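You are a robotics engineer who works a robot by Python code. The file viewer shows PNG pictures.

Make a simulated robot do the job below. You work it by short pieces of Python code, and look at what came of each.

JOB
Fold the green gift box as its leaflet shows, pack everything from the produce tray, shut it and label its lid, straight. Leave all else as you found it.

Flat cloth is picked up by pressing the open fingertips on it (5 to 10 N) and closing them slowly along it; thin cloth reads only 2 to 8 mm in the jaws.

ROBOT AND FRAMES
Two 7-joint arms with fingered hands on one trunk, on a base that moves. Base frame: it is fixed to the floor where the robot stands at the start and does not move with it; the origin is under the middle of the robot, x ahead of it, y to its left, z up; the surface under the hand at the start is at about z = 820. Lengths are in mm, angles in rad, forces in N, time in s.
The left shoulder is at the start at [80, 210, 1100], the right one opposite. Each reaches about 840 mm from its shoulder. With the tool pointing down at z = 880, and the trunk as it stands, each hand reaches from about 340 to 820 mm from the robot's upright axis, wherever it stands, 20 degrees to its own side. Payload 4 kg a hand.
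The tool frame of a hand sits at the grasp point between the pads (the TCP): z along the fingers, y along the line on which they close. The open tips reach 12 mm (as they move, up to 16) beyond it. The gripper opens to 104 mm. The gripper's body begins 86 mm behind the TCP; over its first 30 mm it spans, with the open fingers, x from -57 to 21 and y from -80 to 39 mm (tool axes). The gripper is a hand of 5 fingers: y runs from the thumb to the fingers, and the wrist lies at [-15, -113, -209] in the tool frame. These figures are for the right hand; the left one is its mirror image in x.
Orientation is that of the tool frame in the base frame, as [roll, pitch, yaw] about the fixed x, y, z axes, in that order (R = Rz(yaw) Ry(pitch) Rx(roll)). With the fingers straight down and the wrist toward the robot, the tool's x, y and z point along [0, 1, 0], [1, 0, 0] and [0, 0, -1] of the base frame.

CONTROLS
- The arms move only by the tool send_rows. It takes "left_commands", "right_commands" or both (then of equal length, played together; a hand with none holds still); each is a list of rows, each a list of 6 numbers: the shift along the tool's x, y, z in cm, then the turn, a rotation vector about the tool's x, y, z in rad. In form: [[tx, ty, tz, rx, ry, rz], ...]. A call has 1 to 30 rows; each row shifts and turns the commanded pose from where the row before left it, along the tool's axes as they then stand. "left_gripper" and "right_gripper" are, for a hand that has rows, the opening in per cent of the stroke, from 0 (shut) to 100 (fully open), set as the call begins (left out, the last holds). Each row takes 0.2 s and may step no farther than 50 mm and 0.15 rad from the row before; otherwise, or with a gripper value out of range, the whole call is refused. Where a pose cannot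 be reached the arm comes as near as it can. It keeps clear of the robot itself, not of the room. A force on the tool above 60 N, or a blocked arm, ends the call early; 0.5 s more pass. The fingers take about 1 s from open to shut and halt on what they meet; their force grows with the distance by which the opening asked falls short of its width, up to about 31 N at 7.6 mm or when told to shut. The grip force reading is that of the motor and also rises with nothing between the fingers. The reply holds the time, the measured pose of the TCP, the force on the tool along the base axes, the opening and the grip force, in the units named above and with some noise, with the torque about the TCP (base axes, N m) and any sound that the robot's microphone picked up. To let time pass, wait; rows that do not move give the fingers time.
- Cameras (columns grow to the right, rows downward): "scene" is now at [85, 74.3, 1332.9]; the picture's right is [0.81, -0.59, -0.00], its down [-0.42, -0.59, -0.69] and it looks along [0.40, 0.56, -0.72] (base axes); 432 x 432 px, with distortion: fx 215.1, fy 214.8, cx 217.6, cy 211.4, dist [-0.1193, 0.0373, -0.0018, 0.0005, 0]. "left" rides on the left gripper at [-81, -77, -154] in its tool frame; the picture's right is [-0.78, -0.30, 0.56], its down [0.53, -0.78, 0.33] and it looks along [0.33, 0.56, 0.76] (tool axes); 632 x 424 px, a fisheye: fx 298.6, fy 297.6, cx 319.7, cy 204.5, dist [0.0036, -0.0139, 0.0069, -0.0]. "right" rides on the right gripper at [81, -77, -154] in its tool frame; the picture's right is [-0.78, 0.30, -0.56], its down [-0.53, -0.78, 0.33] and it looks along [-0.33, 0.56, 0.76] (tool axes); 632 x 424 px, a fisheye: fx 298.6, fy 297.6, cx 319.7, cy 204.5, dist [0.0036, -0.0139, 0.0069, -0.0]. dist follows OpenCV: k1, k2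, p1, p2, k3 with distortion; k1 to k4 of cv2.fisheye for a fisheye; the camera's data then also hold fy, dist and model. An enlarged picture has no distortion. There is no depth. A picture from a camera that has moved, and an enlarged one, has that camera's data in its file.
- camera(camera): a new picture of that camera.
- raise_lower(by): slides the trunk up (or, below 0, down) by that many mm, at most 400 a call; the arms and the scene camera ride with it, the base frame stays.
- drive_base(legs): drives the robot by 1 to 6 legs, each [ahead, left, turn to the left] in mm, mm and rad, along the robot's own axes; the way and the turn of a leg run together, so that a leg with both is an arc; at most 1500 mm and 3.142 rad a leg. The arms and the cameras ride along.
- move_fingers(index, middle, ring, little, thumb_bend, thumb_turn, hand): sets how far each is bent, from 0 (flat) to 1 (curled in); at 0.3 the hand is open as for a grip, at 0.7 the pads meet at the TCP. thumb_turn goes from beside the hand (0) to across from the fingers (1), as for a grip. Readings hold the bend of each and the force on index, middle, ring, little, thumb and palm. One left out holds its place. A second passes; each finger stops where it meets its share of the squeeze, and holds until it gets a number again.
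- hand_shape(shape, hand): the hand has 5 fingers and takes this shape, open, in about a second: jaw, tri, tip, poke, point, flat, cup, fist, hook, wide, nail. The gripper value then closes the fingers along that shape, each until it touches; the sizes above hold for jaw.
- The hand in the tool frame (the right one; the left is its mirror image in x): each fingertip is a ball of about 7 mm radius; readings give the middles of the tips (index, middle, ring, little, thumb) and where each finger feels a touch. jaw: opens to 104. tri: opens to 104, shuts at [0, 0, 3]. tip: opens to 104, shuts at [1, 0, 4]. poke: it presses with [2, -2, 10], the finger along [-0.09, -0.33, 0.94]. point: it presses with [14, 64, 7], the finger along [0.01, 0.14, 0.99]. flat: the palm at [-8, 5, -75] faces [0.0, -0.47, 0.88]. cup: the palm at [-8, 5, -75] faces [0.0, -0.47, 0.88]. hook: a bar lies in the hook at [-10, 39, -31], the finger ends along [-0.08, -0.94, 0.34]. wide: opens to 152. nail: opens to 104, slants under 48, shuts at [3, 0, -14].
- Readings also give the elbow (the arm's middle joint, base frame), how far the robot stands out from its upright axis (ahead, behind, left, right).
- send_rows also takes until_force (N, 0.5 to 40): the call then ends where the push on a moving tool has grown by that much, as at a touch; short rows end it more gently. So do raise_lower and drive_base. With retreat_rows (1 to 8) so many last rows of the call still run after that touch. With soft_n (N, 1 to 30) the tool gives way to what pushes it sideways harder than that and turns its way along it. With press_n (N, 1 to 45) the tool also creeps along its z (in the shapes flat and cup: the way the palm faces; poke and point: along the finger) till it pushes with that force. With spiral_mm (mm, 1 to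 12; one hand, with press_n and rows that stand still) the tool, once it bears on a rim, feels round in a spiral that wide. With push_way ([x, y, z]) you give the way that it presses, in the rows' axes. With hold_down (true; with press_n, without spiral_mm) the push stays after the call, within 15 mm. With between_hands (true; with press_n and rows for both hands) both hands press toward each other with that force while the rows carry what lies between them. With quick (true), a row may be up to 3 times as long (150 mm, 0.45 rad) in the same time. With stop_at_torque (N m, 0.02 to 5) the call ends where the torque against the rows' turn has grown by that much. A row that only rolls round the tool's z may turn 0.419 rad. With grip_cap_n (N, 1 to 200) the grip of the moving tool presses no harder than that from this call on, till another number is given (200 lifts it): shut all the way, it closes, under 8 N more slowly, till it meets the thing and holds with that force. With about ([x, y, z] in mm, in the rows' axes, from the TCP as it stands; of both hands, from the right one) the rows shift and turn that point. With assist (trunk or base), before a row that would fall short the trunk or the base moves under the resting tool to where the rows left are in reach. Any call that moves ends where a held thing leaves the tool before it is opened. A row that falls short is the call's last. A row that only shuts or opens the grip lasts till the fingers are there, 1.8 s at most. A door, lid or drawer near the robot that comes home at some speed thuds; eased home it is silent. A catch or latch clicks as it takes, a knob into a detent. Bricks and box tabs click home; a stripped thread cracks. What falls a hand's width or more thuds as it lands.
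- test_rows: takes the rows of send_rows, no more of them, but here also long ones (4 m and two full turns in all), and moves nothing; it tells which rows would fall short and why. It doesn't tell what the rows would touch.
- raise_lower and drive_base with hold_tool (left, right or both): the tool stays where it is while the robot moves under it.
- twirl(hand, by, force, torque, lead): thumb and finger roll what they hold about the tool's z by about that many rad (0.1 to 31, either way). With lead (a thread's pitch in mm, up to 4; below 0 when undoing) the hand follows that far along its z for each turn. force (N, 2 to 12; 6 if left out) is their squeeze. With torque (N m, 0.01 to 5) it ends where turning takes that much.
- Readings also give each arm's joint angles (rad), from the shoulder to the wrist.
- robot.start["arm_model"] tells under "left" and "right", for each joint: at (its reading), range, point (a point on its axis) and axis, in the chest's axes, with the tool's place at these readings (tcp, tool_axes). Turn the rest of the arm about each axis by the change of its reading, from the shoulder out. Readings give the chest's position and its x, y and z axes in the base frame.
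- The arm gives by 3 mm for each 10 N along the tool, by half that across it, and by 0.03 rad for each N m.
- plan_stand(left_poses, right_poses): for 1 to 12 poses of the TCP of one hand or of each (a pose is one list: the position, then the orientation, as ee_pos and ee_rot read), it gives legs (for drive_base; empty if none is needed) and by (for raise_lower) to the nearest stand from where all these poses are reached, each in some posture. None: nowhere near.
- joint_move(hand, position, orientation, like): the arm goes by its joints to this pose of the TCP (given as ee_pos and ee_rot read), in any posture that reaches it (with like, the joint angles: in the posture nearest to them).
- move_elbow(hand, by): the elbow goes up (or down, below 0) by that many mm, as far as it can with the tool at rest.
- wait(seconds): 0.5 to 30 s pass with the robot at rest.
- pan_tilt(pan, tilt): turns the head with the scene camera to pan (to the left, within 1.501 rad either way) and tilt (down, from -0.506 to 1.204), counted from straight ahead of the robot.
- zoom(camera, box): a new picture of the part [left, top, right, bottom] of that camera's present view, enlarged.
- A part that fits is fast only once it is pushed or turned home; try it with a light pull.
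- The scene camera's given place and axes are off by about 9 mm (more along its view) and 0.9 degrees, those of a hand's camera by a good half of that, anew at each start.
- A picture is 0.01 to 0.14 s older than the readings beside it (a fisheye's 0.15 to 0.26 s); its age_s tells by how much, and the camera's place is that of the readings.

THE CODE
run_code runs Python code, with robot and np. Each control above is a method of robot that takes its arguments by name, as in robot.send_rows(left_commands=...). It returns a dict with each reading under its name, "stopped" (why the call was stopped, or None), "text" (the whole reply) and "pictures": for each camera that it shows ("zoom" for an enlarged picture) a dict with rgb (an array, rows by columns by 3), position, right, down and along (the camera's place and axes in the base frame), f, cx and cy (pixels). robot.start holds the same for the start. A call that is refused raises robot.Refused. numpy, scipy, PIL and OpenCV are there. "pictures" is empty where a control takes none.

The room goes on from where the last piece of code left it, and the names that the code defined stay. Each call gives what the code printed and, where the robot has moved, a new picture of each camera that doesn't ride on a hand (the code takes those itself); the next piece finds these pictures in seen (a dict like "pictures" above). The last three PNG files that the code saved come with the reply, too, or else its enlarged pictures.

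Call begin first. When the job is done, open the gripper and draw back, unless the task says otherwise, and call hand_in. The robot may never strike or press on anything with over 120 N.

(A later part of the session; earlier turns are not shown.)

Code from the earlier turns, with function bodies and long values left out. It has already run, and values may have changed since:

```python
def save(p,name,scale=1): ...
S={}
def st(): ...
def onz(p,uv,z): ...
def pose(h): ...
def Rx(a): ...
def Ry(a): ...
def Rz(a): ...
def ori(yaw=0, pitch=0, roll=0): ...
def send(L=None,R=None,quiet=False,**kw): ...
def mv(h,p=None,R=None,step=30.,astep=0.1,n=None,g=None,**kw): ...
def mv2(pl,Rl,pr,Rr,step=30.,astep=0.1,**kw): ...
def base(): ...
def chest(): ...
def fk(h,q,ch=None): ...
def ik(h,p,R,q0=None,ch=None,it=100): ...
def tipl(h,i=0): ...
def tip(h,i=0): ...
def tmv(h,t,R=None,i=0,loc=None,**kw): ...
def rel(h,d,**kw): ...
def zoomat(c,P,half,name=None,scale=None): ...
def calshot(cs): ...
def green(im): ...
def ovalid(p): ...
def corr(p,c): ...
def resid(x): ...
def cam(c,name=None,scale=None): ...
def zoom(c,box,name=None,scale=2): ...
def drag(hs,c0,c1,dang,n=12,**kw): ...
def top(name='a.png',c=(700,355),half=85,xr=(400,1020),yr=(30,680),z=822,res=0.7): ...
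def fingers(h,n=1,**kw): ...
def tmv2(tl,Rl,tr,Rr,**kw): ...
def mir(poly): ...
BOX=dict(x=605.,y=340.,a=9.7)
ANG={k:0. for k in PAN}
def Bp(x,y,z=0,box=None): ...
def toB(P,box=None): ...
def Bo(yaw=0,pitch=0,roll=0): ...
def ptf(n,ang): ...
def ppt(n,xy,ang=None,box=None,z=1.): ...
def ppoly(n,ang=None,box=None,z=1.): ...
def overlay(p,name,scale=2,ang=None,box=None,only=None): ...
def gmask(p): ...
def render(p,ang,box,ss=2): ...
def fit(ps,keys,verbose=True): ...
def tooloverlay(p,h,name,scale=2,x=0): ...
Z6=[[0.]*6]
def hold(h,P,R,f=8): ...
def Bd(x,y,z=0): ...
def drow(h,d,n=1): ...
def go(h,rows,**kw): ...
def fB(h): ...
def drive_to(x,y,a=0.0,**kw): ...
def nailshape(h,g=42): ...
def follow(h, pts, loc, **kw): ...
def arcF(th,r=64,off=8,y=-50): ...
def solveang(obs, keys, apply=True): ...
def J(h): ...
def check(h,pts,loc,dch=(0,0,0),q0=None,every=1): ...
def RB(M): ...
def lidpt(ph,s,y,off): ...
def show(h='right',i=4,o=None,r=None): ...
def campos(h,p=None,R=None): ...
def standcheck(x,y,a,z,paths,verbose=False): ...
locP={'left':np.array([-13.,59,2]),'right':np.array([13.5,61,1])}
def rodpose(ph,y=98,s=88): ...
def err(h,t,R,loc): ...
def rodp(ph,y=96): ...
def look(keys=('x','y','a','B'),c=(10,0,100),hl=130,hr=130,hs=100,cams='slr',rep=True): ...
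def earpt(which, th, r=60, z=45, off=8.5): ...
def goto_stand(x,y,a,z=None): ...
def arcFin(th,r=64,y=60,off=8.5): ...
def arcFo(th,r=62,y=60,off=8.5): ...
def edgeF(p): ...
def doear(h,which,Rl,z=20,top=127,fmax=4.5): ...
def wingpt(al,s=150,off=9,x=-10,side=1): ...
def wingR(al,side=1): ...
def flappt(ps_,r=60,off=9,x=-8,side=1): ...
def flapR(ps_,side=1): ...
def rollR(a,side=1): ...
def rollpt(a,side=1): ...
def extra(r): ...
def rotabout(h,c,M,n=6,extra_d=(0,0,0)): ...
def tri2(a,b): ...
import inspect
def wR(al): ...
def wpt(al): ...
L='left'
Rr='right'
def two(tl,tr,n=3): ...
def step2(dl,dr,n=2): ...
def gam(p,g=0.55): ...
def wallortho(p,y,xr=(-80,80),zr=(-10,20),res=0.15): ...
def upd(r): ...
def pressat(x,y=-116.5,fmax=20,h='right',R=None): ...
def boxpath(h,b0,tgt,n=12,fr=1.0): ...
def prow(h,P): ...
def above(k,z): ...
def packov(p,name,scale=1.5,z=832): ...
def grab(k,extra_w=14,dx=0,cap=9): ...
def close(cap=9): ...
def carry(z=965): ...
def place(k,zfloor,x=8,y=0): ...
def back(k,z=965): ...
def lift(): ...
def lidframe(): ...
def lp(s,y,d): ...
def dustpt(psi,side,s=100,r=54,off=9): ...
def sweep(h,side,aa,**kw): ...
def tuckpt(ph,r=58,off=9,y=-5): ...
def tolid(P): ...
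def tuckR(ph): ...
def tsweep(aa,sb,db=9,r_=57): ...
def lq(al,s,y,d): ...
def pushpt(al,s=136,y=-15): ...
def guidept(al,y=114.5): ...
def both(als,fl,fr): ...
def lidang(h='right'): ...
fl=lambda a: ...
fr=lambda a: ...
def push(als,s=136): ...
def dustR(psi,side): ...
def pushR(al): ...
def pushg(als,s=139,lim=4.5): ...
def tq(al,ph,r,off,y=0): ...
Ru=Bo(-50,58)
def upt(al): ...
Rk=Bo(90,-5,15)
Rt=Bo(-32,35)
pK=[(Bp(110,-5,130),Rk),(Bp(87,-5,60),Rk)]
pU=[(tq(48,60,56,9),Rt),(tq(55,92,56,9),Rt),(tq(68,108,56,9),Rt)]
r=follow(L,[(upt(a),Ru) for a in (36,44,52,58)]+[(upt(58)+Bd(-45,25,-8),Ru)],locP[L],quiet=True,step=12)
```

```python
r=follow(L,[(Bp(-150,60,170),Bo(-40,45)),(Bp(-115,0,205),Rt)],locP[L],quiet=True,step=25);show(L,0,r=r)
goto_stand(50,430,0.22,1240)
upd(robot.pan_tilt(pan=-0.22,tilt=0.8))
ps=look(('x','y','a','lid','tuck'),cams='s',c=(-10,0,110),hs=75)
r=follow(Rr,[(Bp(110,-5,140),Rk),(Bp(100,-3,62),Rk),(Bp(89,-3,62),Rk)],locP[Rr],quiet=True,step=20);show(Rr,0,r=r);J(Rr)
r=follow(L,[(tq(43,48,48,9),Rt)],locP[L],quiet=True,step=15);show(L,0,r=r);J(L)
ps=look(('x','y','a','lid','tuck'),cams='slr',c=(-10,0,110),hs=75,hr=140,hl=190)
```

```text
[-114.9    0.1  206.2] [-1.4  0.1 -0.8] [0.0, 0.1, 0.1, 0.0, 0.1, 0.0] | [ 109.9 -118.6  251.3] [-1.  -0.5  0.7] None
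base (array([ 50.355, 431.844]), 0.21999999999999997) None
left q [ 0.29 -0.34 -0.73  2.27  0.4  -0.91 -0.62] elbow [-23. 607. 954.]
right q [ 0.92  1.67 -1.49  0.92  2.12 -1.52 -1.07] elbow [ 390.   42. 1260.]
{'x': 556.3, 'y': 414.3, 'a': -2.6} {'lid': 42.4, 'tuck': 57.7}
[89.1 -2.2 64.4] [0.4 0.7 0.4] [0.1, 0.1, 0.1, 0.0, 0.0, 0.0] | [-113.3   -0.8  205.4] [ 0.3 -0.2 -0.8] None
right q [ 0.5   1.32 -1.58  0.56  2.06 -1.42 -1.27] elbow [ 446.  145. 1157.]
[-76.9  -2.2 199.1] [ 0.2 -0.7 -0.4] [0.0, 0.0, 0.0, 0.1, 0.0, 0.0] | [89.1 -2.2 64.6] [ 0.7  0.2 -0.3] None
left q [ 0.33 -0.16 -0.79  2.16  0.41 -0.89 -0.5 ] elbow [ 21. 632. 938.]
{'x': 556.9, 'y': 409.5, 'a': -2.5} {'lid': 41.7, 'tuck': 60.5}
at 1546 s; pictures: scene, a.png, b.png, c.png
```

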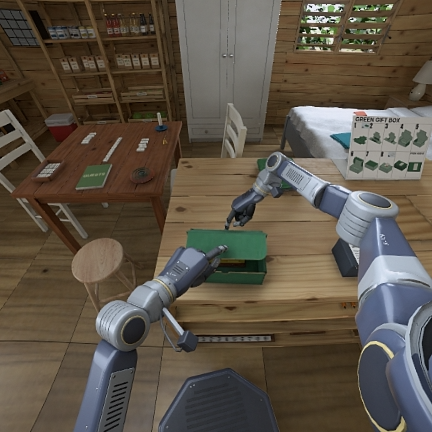

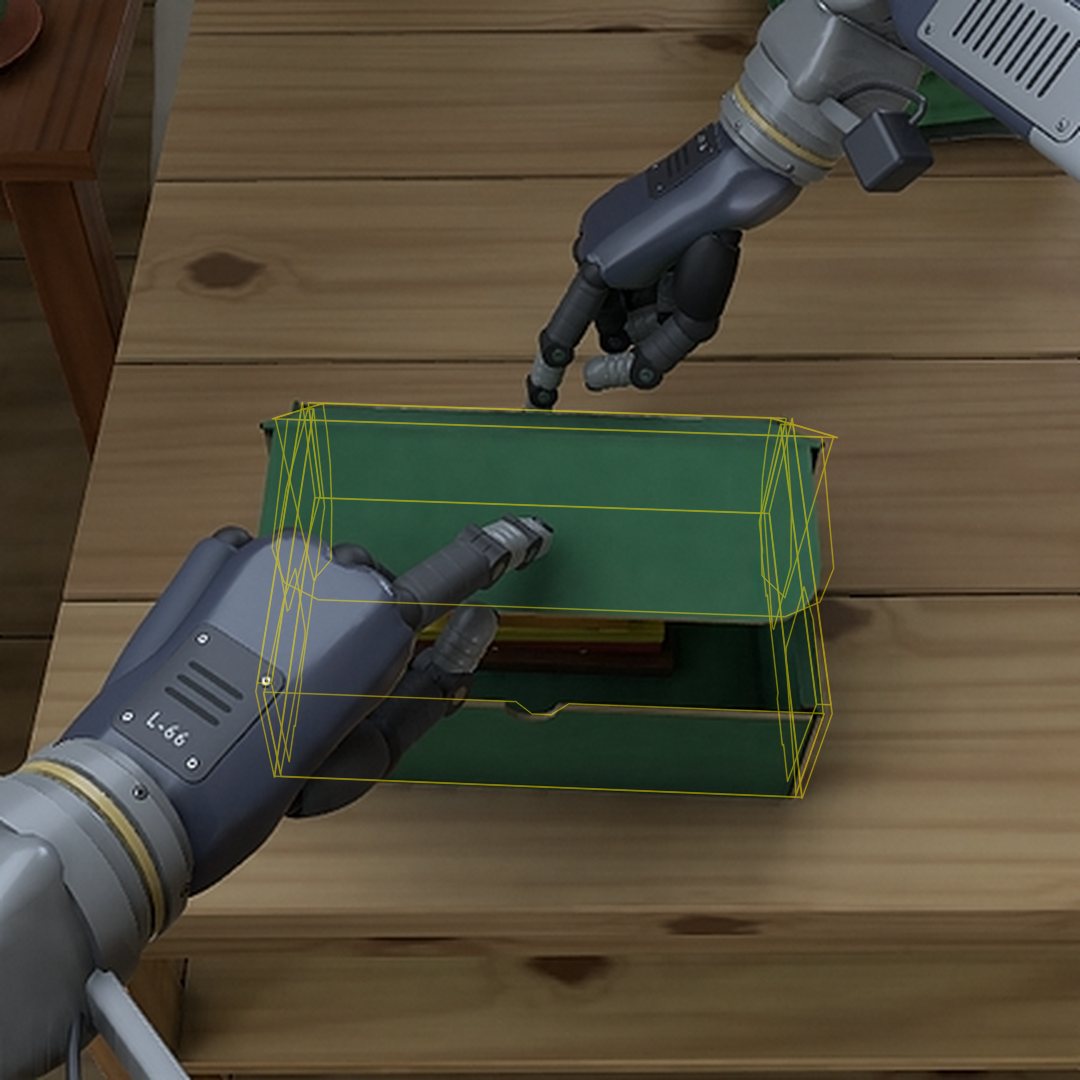

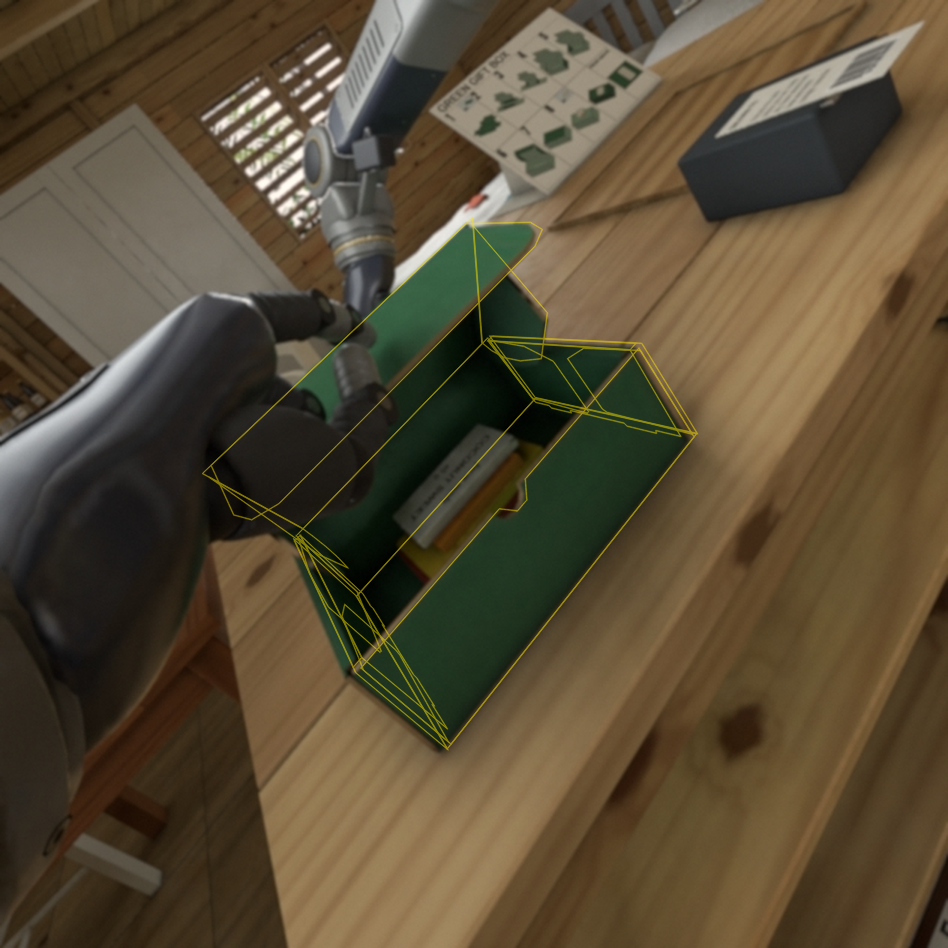

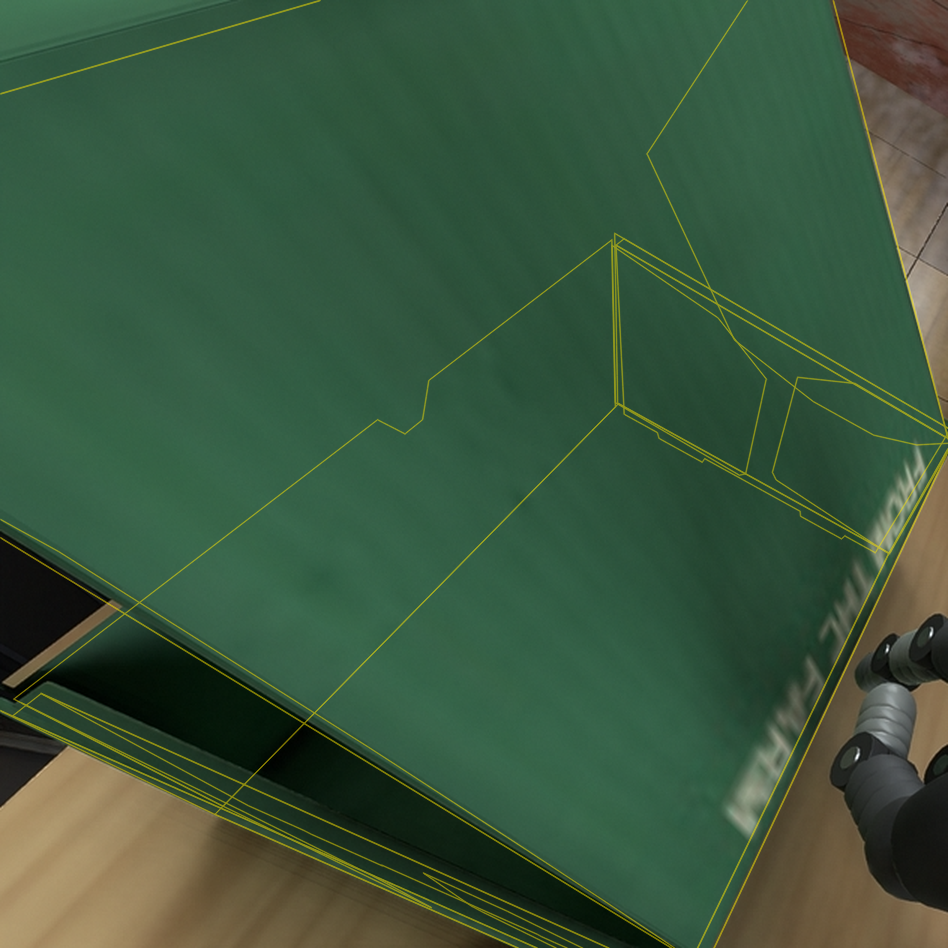

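```python
BOX.update(x=556.3,y=414.0,a=-2.6)
tmv(Rr,Bp(86.5,-3,62),Rk,loc=locP[Rr],quiet=True,n=2)
def tR(ph): return Bo(-30,np.interp(ph,[55,100],[22,38]))
def tp(al,ph,r=48): return (tq(al,ph,r,9,-3),tR(ph))
r=follow(L,[tp(43,50),tp(43,56),tp(47,61),tp(50,67),tp(53,73)],locP[L],quiet=True,step=8);show(L,0,r=r)
r=follow(L,[tp(55,80),tp(56.5,86),tp(57,93)],locP[L],quiet=True,step=8);show(L,0,r=r)
ANG.update(lid=57,tuck=92)
ps=look(('lid','tuck'),cams='sl',c=(-60,0,100),hs=60,hl=150)
```

```text
[-89.2  -0.2 151.4] [-0.3  0.5  0.4] [0.8, 0.1, 0.1, 0.0, 0.1, 0.1] | [87.6 -0.4 61.9] [ 0.2 -0.4 -0.2] None
[-83.3  -3.9 121.8] [-2.1 -0.2  1.4] [2.6, 0.1, 0.1, 0.1, 0.0, 0.1] | [87.1  0.8 61.2] [0.8 0.4 0.6] None
{'x': 556.3, 'y': 414.0, 'a': -2.6} {'lid': 59.3, 'tuck': 87.5}
at 1551 s; pictures: scene, a.png, b.png
```

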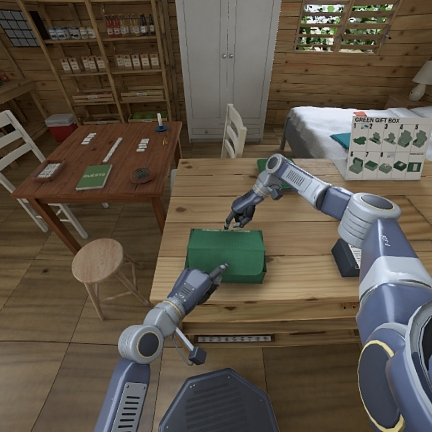

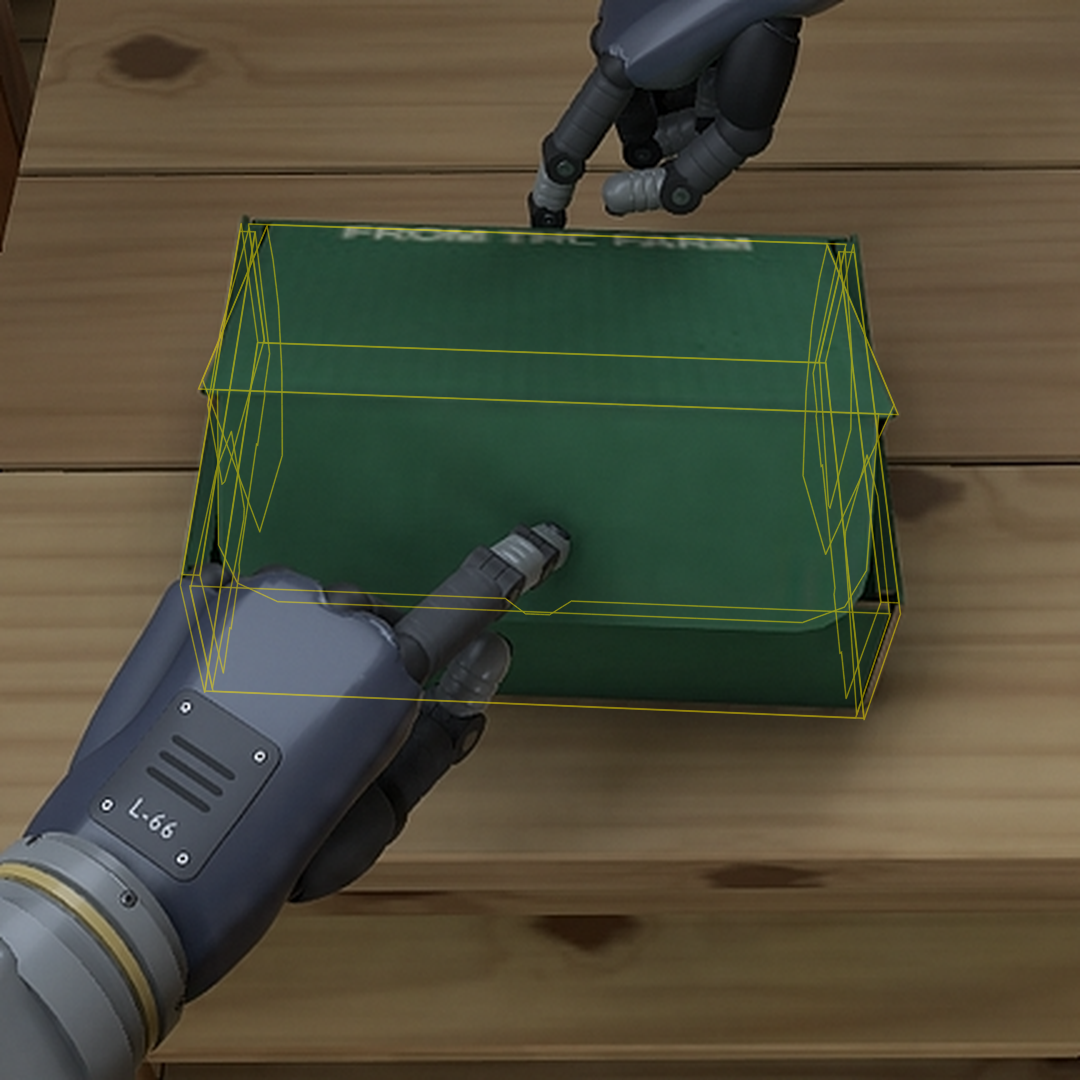

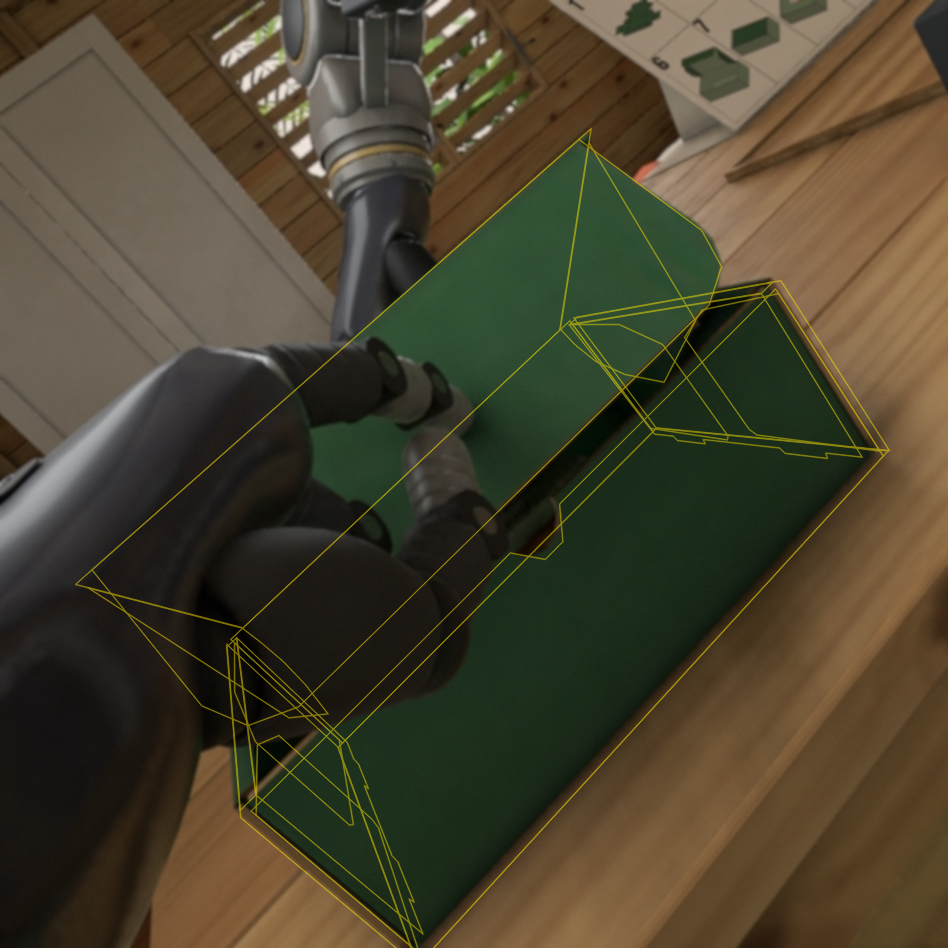

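```python
BOX.update(x=559.5)
r=follow(L,[tp(58,95,45),tp(58.5,101,45),tp(59.5,107,45),tp(61,112,45)],locP[L],quiet=True,step=6);show(L,0,r=r)
ANG.update(lid=62,tuck=108)
ps={'s':zoomat('scene',Bp(-60,0,100),60),'l':zoomat('left',Bp(-60,0,100),150)}
save(gam(ps['s'],0.7),'a.png',2.2);save(gam(ps['l'],0.7),'b.png',1.4)
if S['left_finger forces'][0]<7:
    r=follow(L,[tp(63,112,45),tp(65,111,44),tp(67,110,43)],locP[L],quiet=True,step=5);show(L,0,r=r)
    p=zoomat('scene',Bp(-60,0,100),60);save(gam(p,0.7),'c.png',2.2)
```

```text
[-70.7  -1.8 108.8] [-4.8 -0.3  1.9] [4.5, 0.1, 0.0, 0.0, 0.1, 0.0] | [86.  -1.  62.5] [ 2.2 -1.2  0.5] None
[-75.9  -1.5  95.4] [-3.3  0.5  1.1] [3.2, 0.1, 0.0, 0.0, 0.0, 0.0] | [85.4 -3.  60.8] [ 2.1  0.8 -0.9] None
at 1555 s; pictures: scene, a.png, b.png, c.png
```

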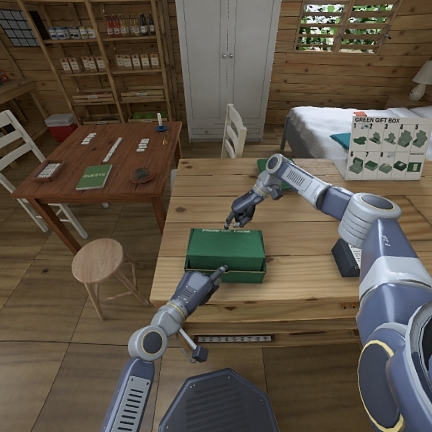

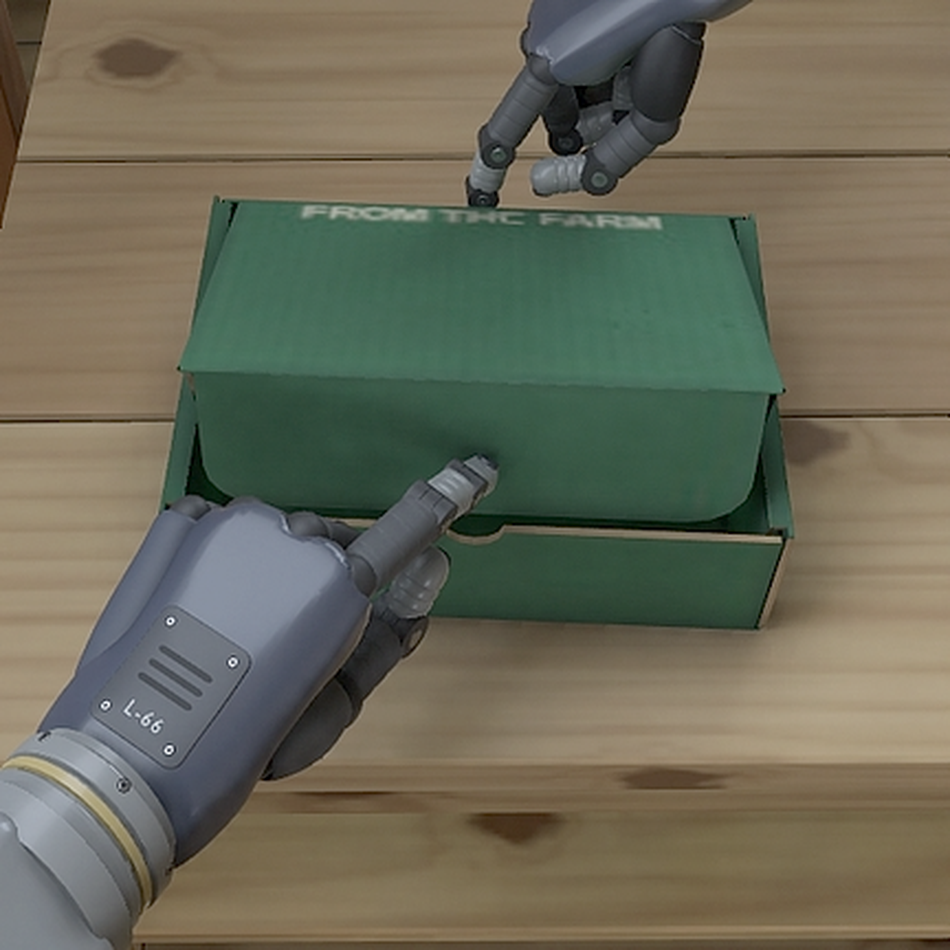

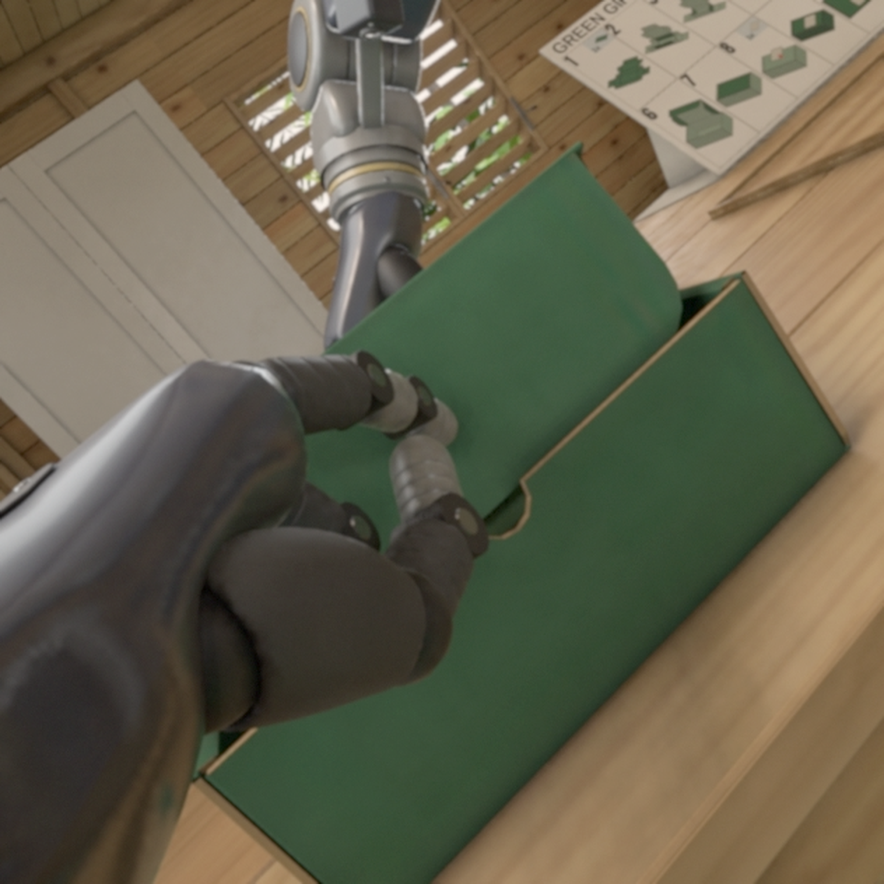

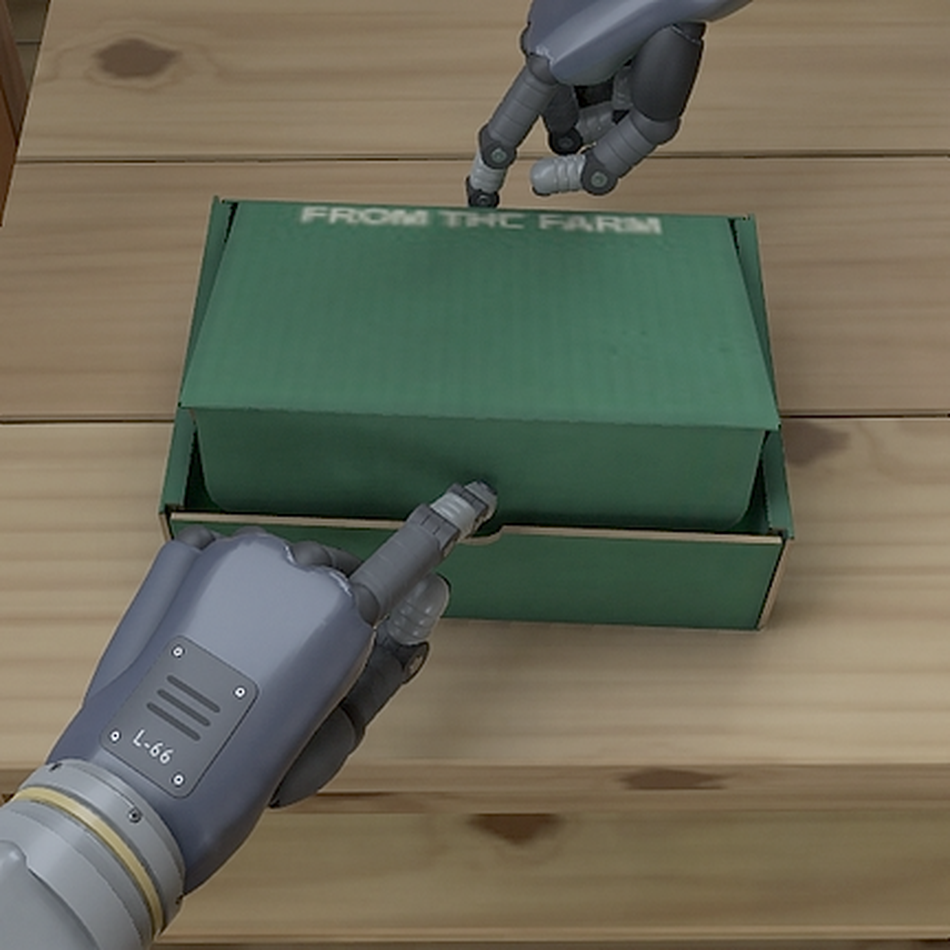

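```python
r=follow(L,[(Bp(-83,-2,93),tR(100)),(Bp(-92,0,93),tR(100)),(Bp(-125,25,100),tR(100))],locP[L],quiet=True,step=8);show(L,0,r=r)
r=follow(Rr,[(Bp(95,-3,110),Rk),(Bp(20,-6,175),pushR(60)),(pushpt(58,135,-6),pushR(60))],locP[Rr],quiet=True,step=35);show(Rr,0,r=r)
p=zoomat('left',Bp(-70,0,90),150);save(gam(p,0.7),'b.png',1.4)
pushg((64,68,72,76,80,84,87,89),s=135,lim=9)
p=zoomat('scene',Bp(-20,0,70),60);save(gam(p,0.7),'a.png',2.4)
p=zoomat('left',Bp(-70,0,70),150);save(gam(p,0.7),'c.png',1.4)
```

```text
[-125.2   27.   100.1] [-0.4  0.9 -0.8] [0.0, 0.1, 0.1, 0.0, 0.0, 0.0] | [84.2 -2.5 62.5] [0.4 0.7 0.2] None
[-33.3  -4.8 157.8] [-0.4  1.1 -0.2] [0.0, 0.0, 0.1, 0.1, 0.0, 0.1] | [-124.6   26.8   99.6] [ 0.1 -0.7 -0.2] None
64 [-41.  -6. 147.] 0.0 0.1 [0.2 1.  0.8] 0.0
68 [-46.  -7. 142.] 0.1 0.1 [0.2 0.3 0.9] 0.0
72 [-48.  -8. 130.] 1.7 0.0 [ 0.5 -0.6  2.5] 0.0
76 [-51.  -6. 121.] 1.6 0.0 [-0.1 -1.   1.1] 0.0
80 [-55.  -7. 113.] 1.1 0.0 [ 1.  -0.3  1. ] 0.0
84 [-57.  -6. 102.] 1.2 0.1 [-1.  -0.3  0.8] 0.0
87 [-57.  -6.  96.] 1.1 0.0 [-0.  -0.4  1.3] 0.1
89 [-59.  -6.  91.] 0.6 0.1 [-0.3 -0.6  1.1] 0.0
at 1565 s; pictures: scene, b.png, a.png, c.png
```

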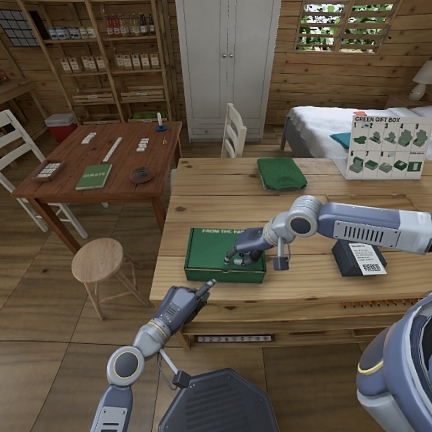

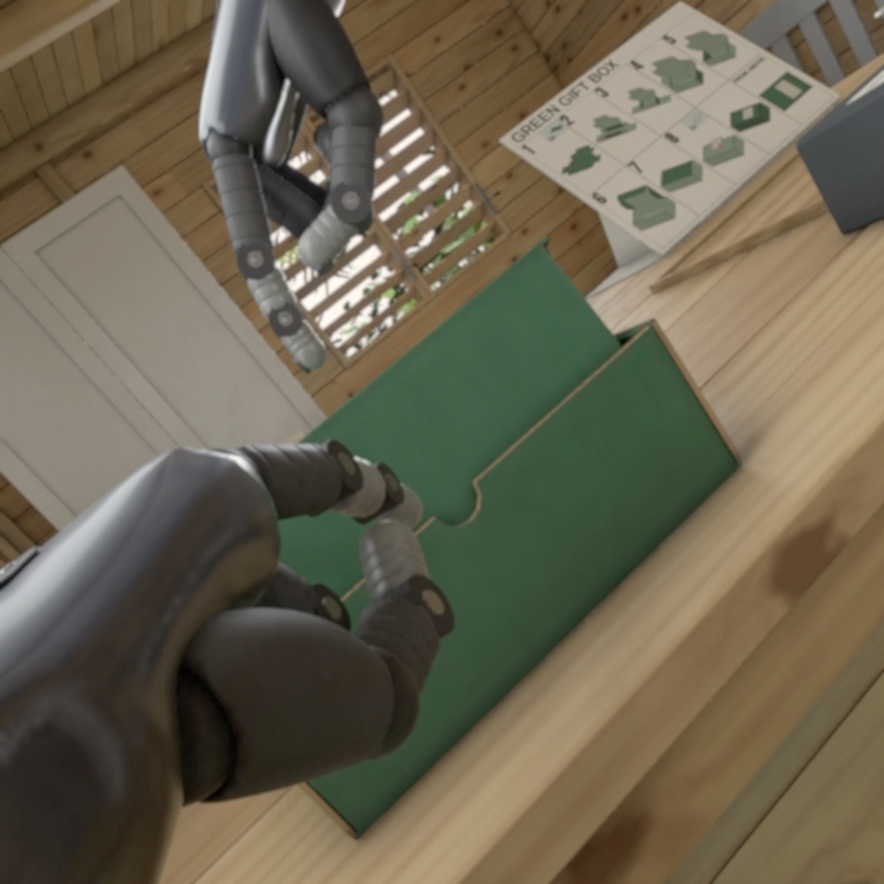

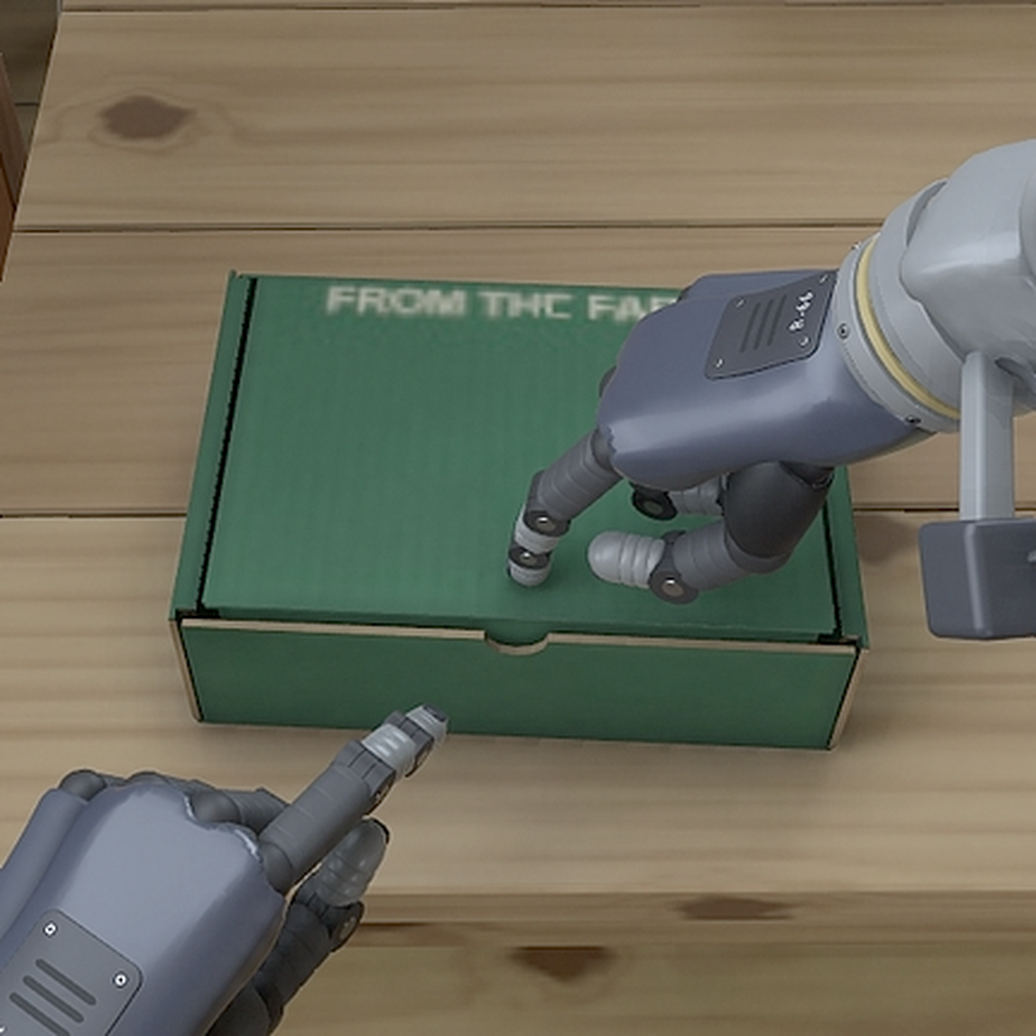

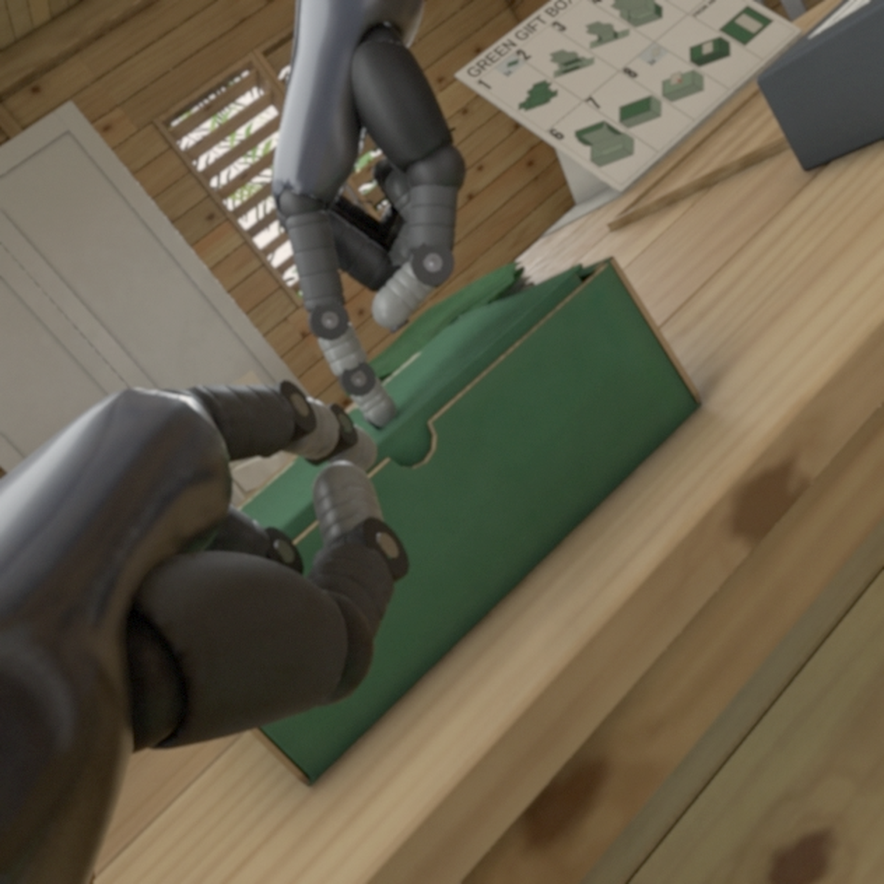

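```python
for k in range(7):
    r=go(Rr,drow(Rr,[0,0,-1.5],1)+Z6,quiet=True);f=S['right_finger forces'][0];print(toB(tip(Rr)).round(1),f)
    if f>3 or toB(tip(Rr))[2]<82: break
p=zoomat('left',Bp(-70,-40,75),100);save(gam(p,0.7),'c.png',1.3)
for k in range(2):
    upd(robot.wait(seconds=20));print(S['right_finger forces'][0],toB(tip(Rr)).round(1))
r=rel(Rr,[0,0,30],n=6,quiet=True);r=tmv(Rr,Bp(-20,-170,170),Bo(60,10),loc=locP[Rr],quiet=True)
upd(robot.wait(seconds=5))
ANG.update(lid=90,tuck=90)
ps=look(('x','y','a','lid'),cams='s',c=(0,0,60),hs=55)
p=zoomat('left',Bp(-70,-40,75),100);save(gam(p,0.7),'b.png',1.3)
```

```text
[-58.2  -5.6  90.6] 0.8
[-58.3  -4.9  89.2] 1.1
[-58.4  -4.3  88. ] 1.1
[-57.9  -6.1  85.3] 1.1
[-58.1  -6.4  84.4] 0.3
[-58.7  -6.2  82.3] 1.1
[-57.3  -5.8  81.8] 4.5
3.1 [-57.9  -5.   83.4]
3.0 [-57.7  -5.5  83.1]
{'x': 558.6, 'y': 412.9, 'a': -2.6} {'lid': 91.8}
at 1619 s; pictures: scene, c.png, a.png, b.png
```

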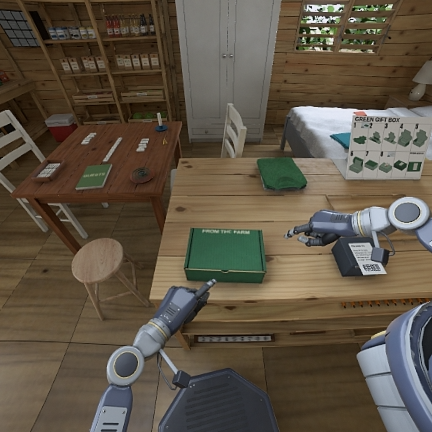

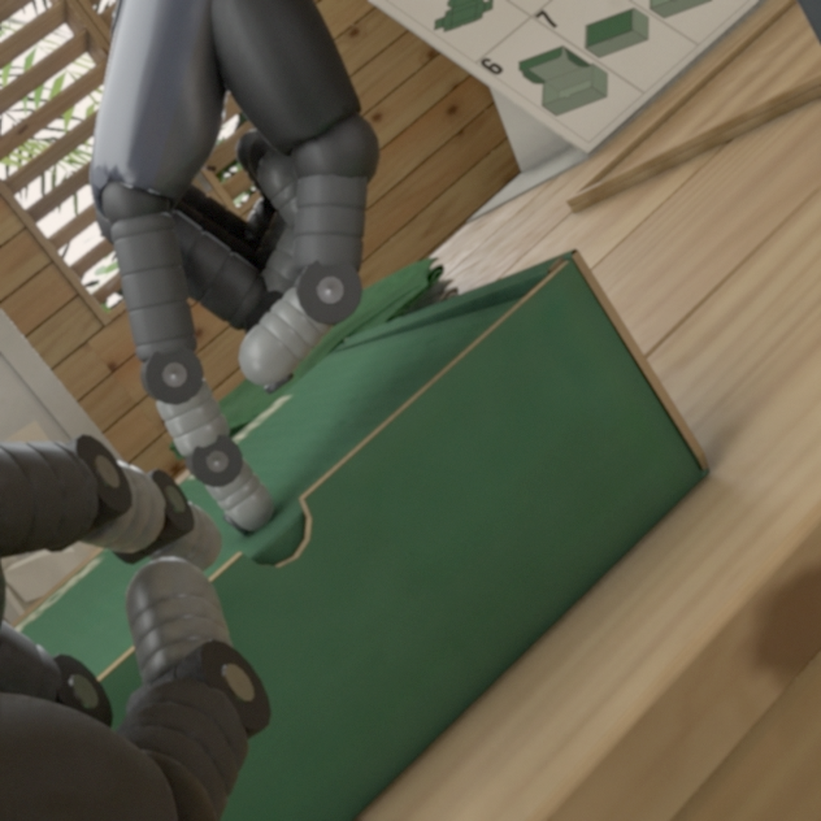

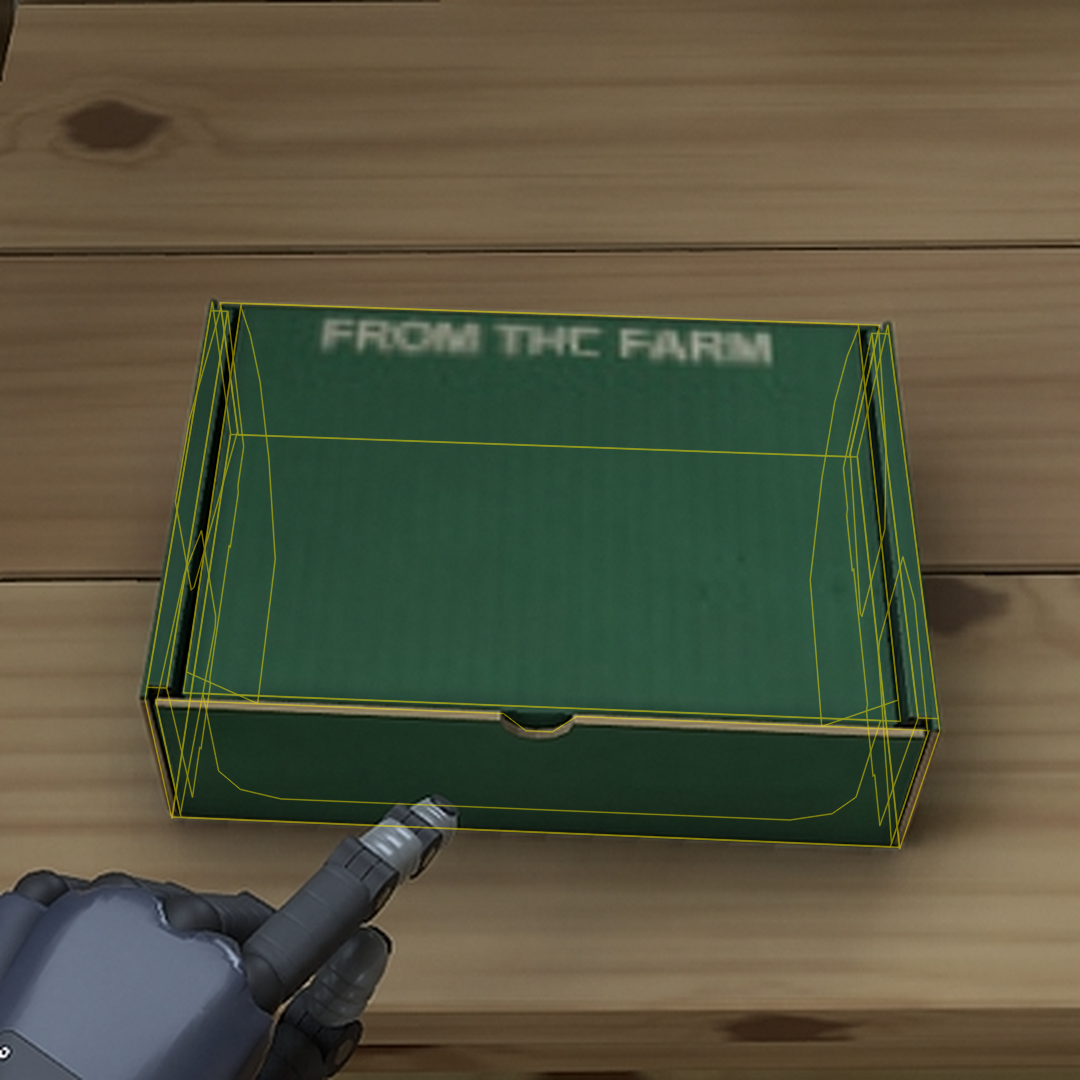

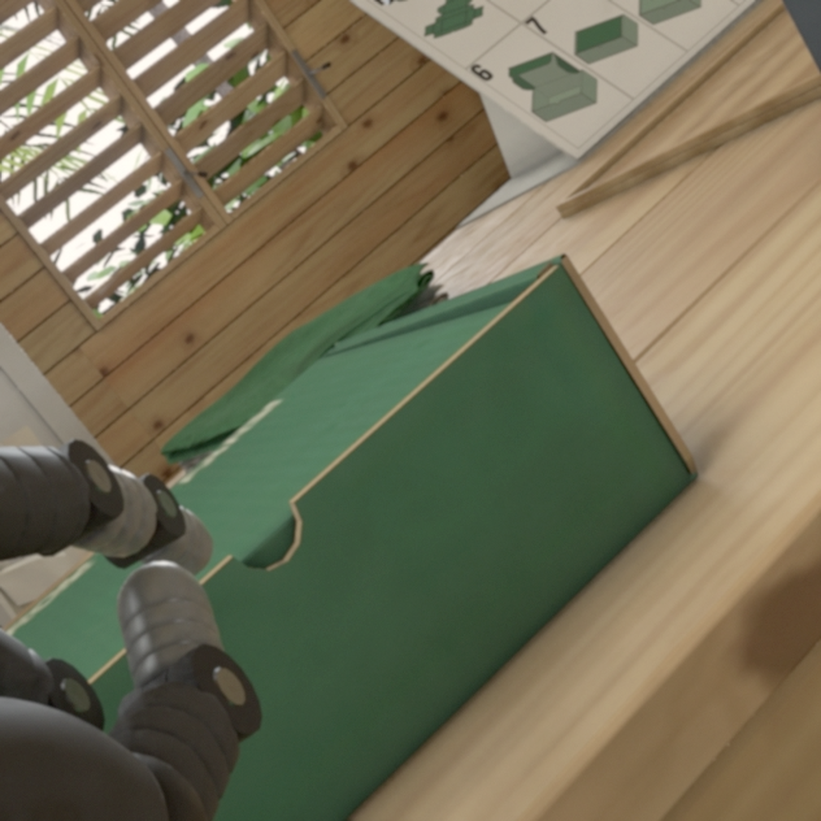

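```python
r=tmv(L,[400,600,1030],ori(-30,20),loc=locP[L],quiet=True)
r=tmv(Rr,[480,130,1050],ori(35,20),loc=locP[Rr],quiet=True)
b,hd=base()
drive_to(-60,200,0.0)
upd(robot.pan_tilt(pan=-0.35,tilt=0.75))
J(L);J(Rr);print(pose(Rr)[0],pose(L)[0],S['chest position'])
mv(Rr,[400,-190,990],ori(25,30),quiet=True);st();J(Rr)
pS2=zoomat('scene',[520,-40,900],40,'a.png',2.5)
pR2=zoomat('right',[520,-40,890],95,'b.png',1.7);print(pS2['position'],pR2['position'])
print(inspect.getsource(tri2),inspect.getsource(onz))
```

```text
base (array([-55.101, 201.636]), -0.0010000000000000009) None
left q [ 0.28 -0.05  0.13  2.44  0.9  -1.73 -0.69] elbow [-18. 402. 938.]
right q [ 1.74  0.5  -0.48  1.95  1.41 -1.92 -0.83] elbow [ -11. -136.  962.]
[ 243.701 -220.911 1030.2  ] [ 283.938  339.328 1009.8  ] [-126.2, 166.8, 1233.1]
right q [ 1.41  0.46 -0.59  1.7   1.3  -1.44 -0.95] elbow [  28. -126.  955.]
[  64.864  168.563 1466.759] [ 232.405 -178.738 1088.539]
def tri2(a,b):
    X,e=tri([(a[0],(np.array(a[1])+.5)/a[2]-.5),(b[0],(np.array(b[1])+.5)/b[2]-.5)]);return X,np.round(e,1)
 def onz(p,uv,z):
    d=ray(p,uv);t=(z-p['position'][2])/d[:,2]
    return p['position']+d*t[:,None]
at 1631 s; pictures: scene, a.png, b.png
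```

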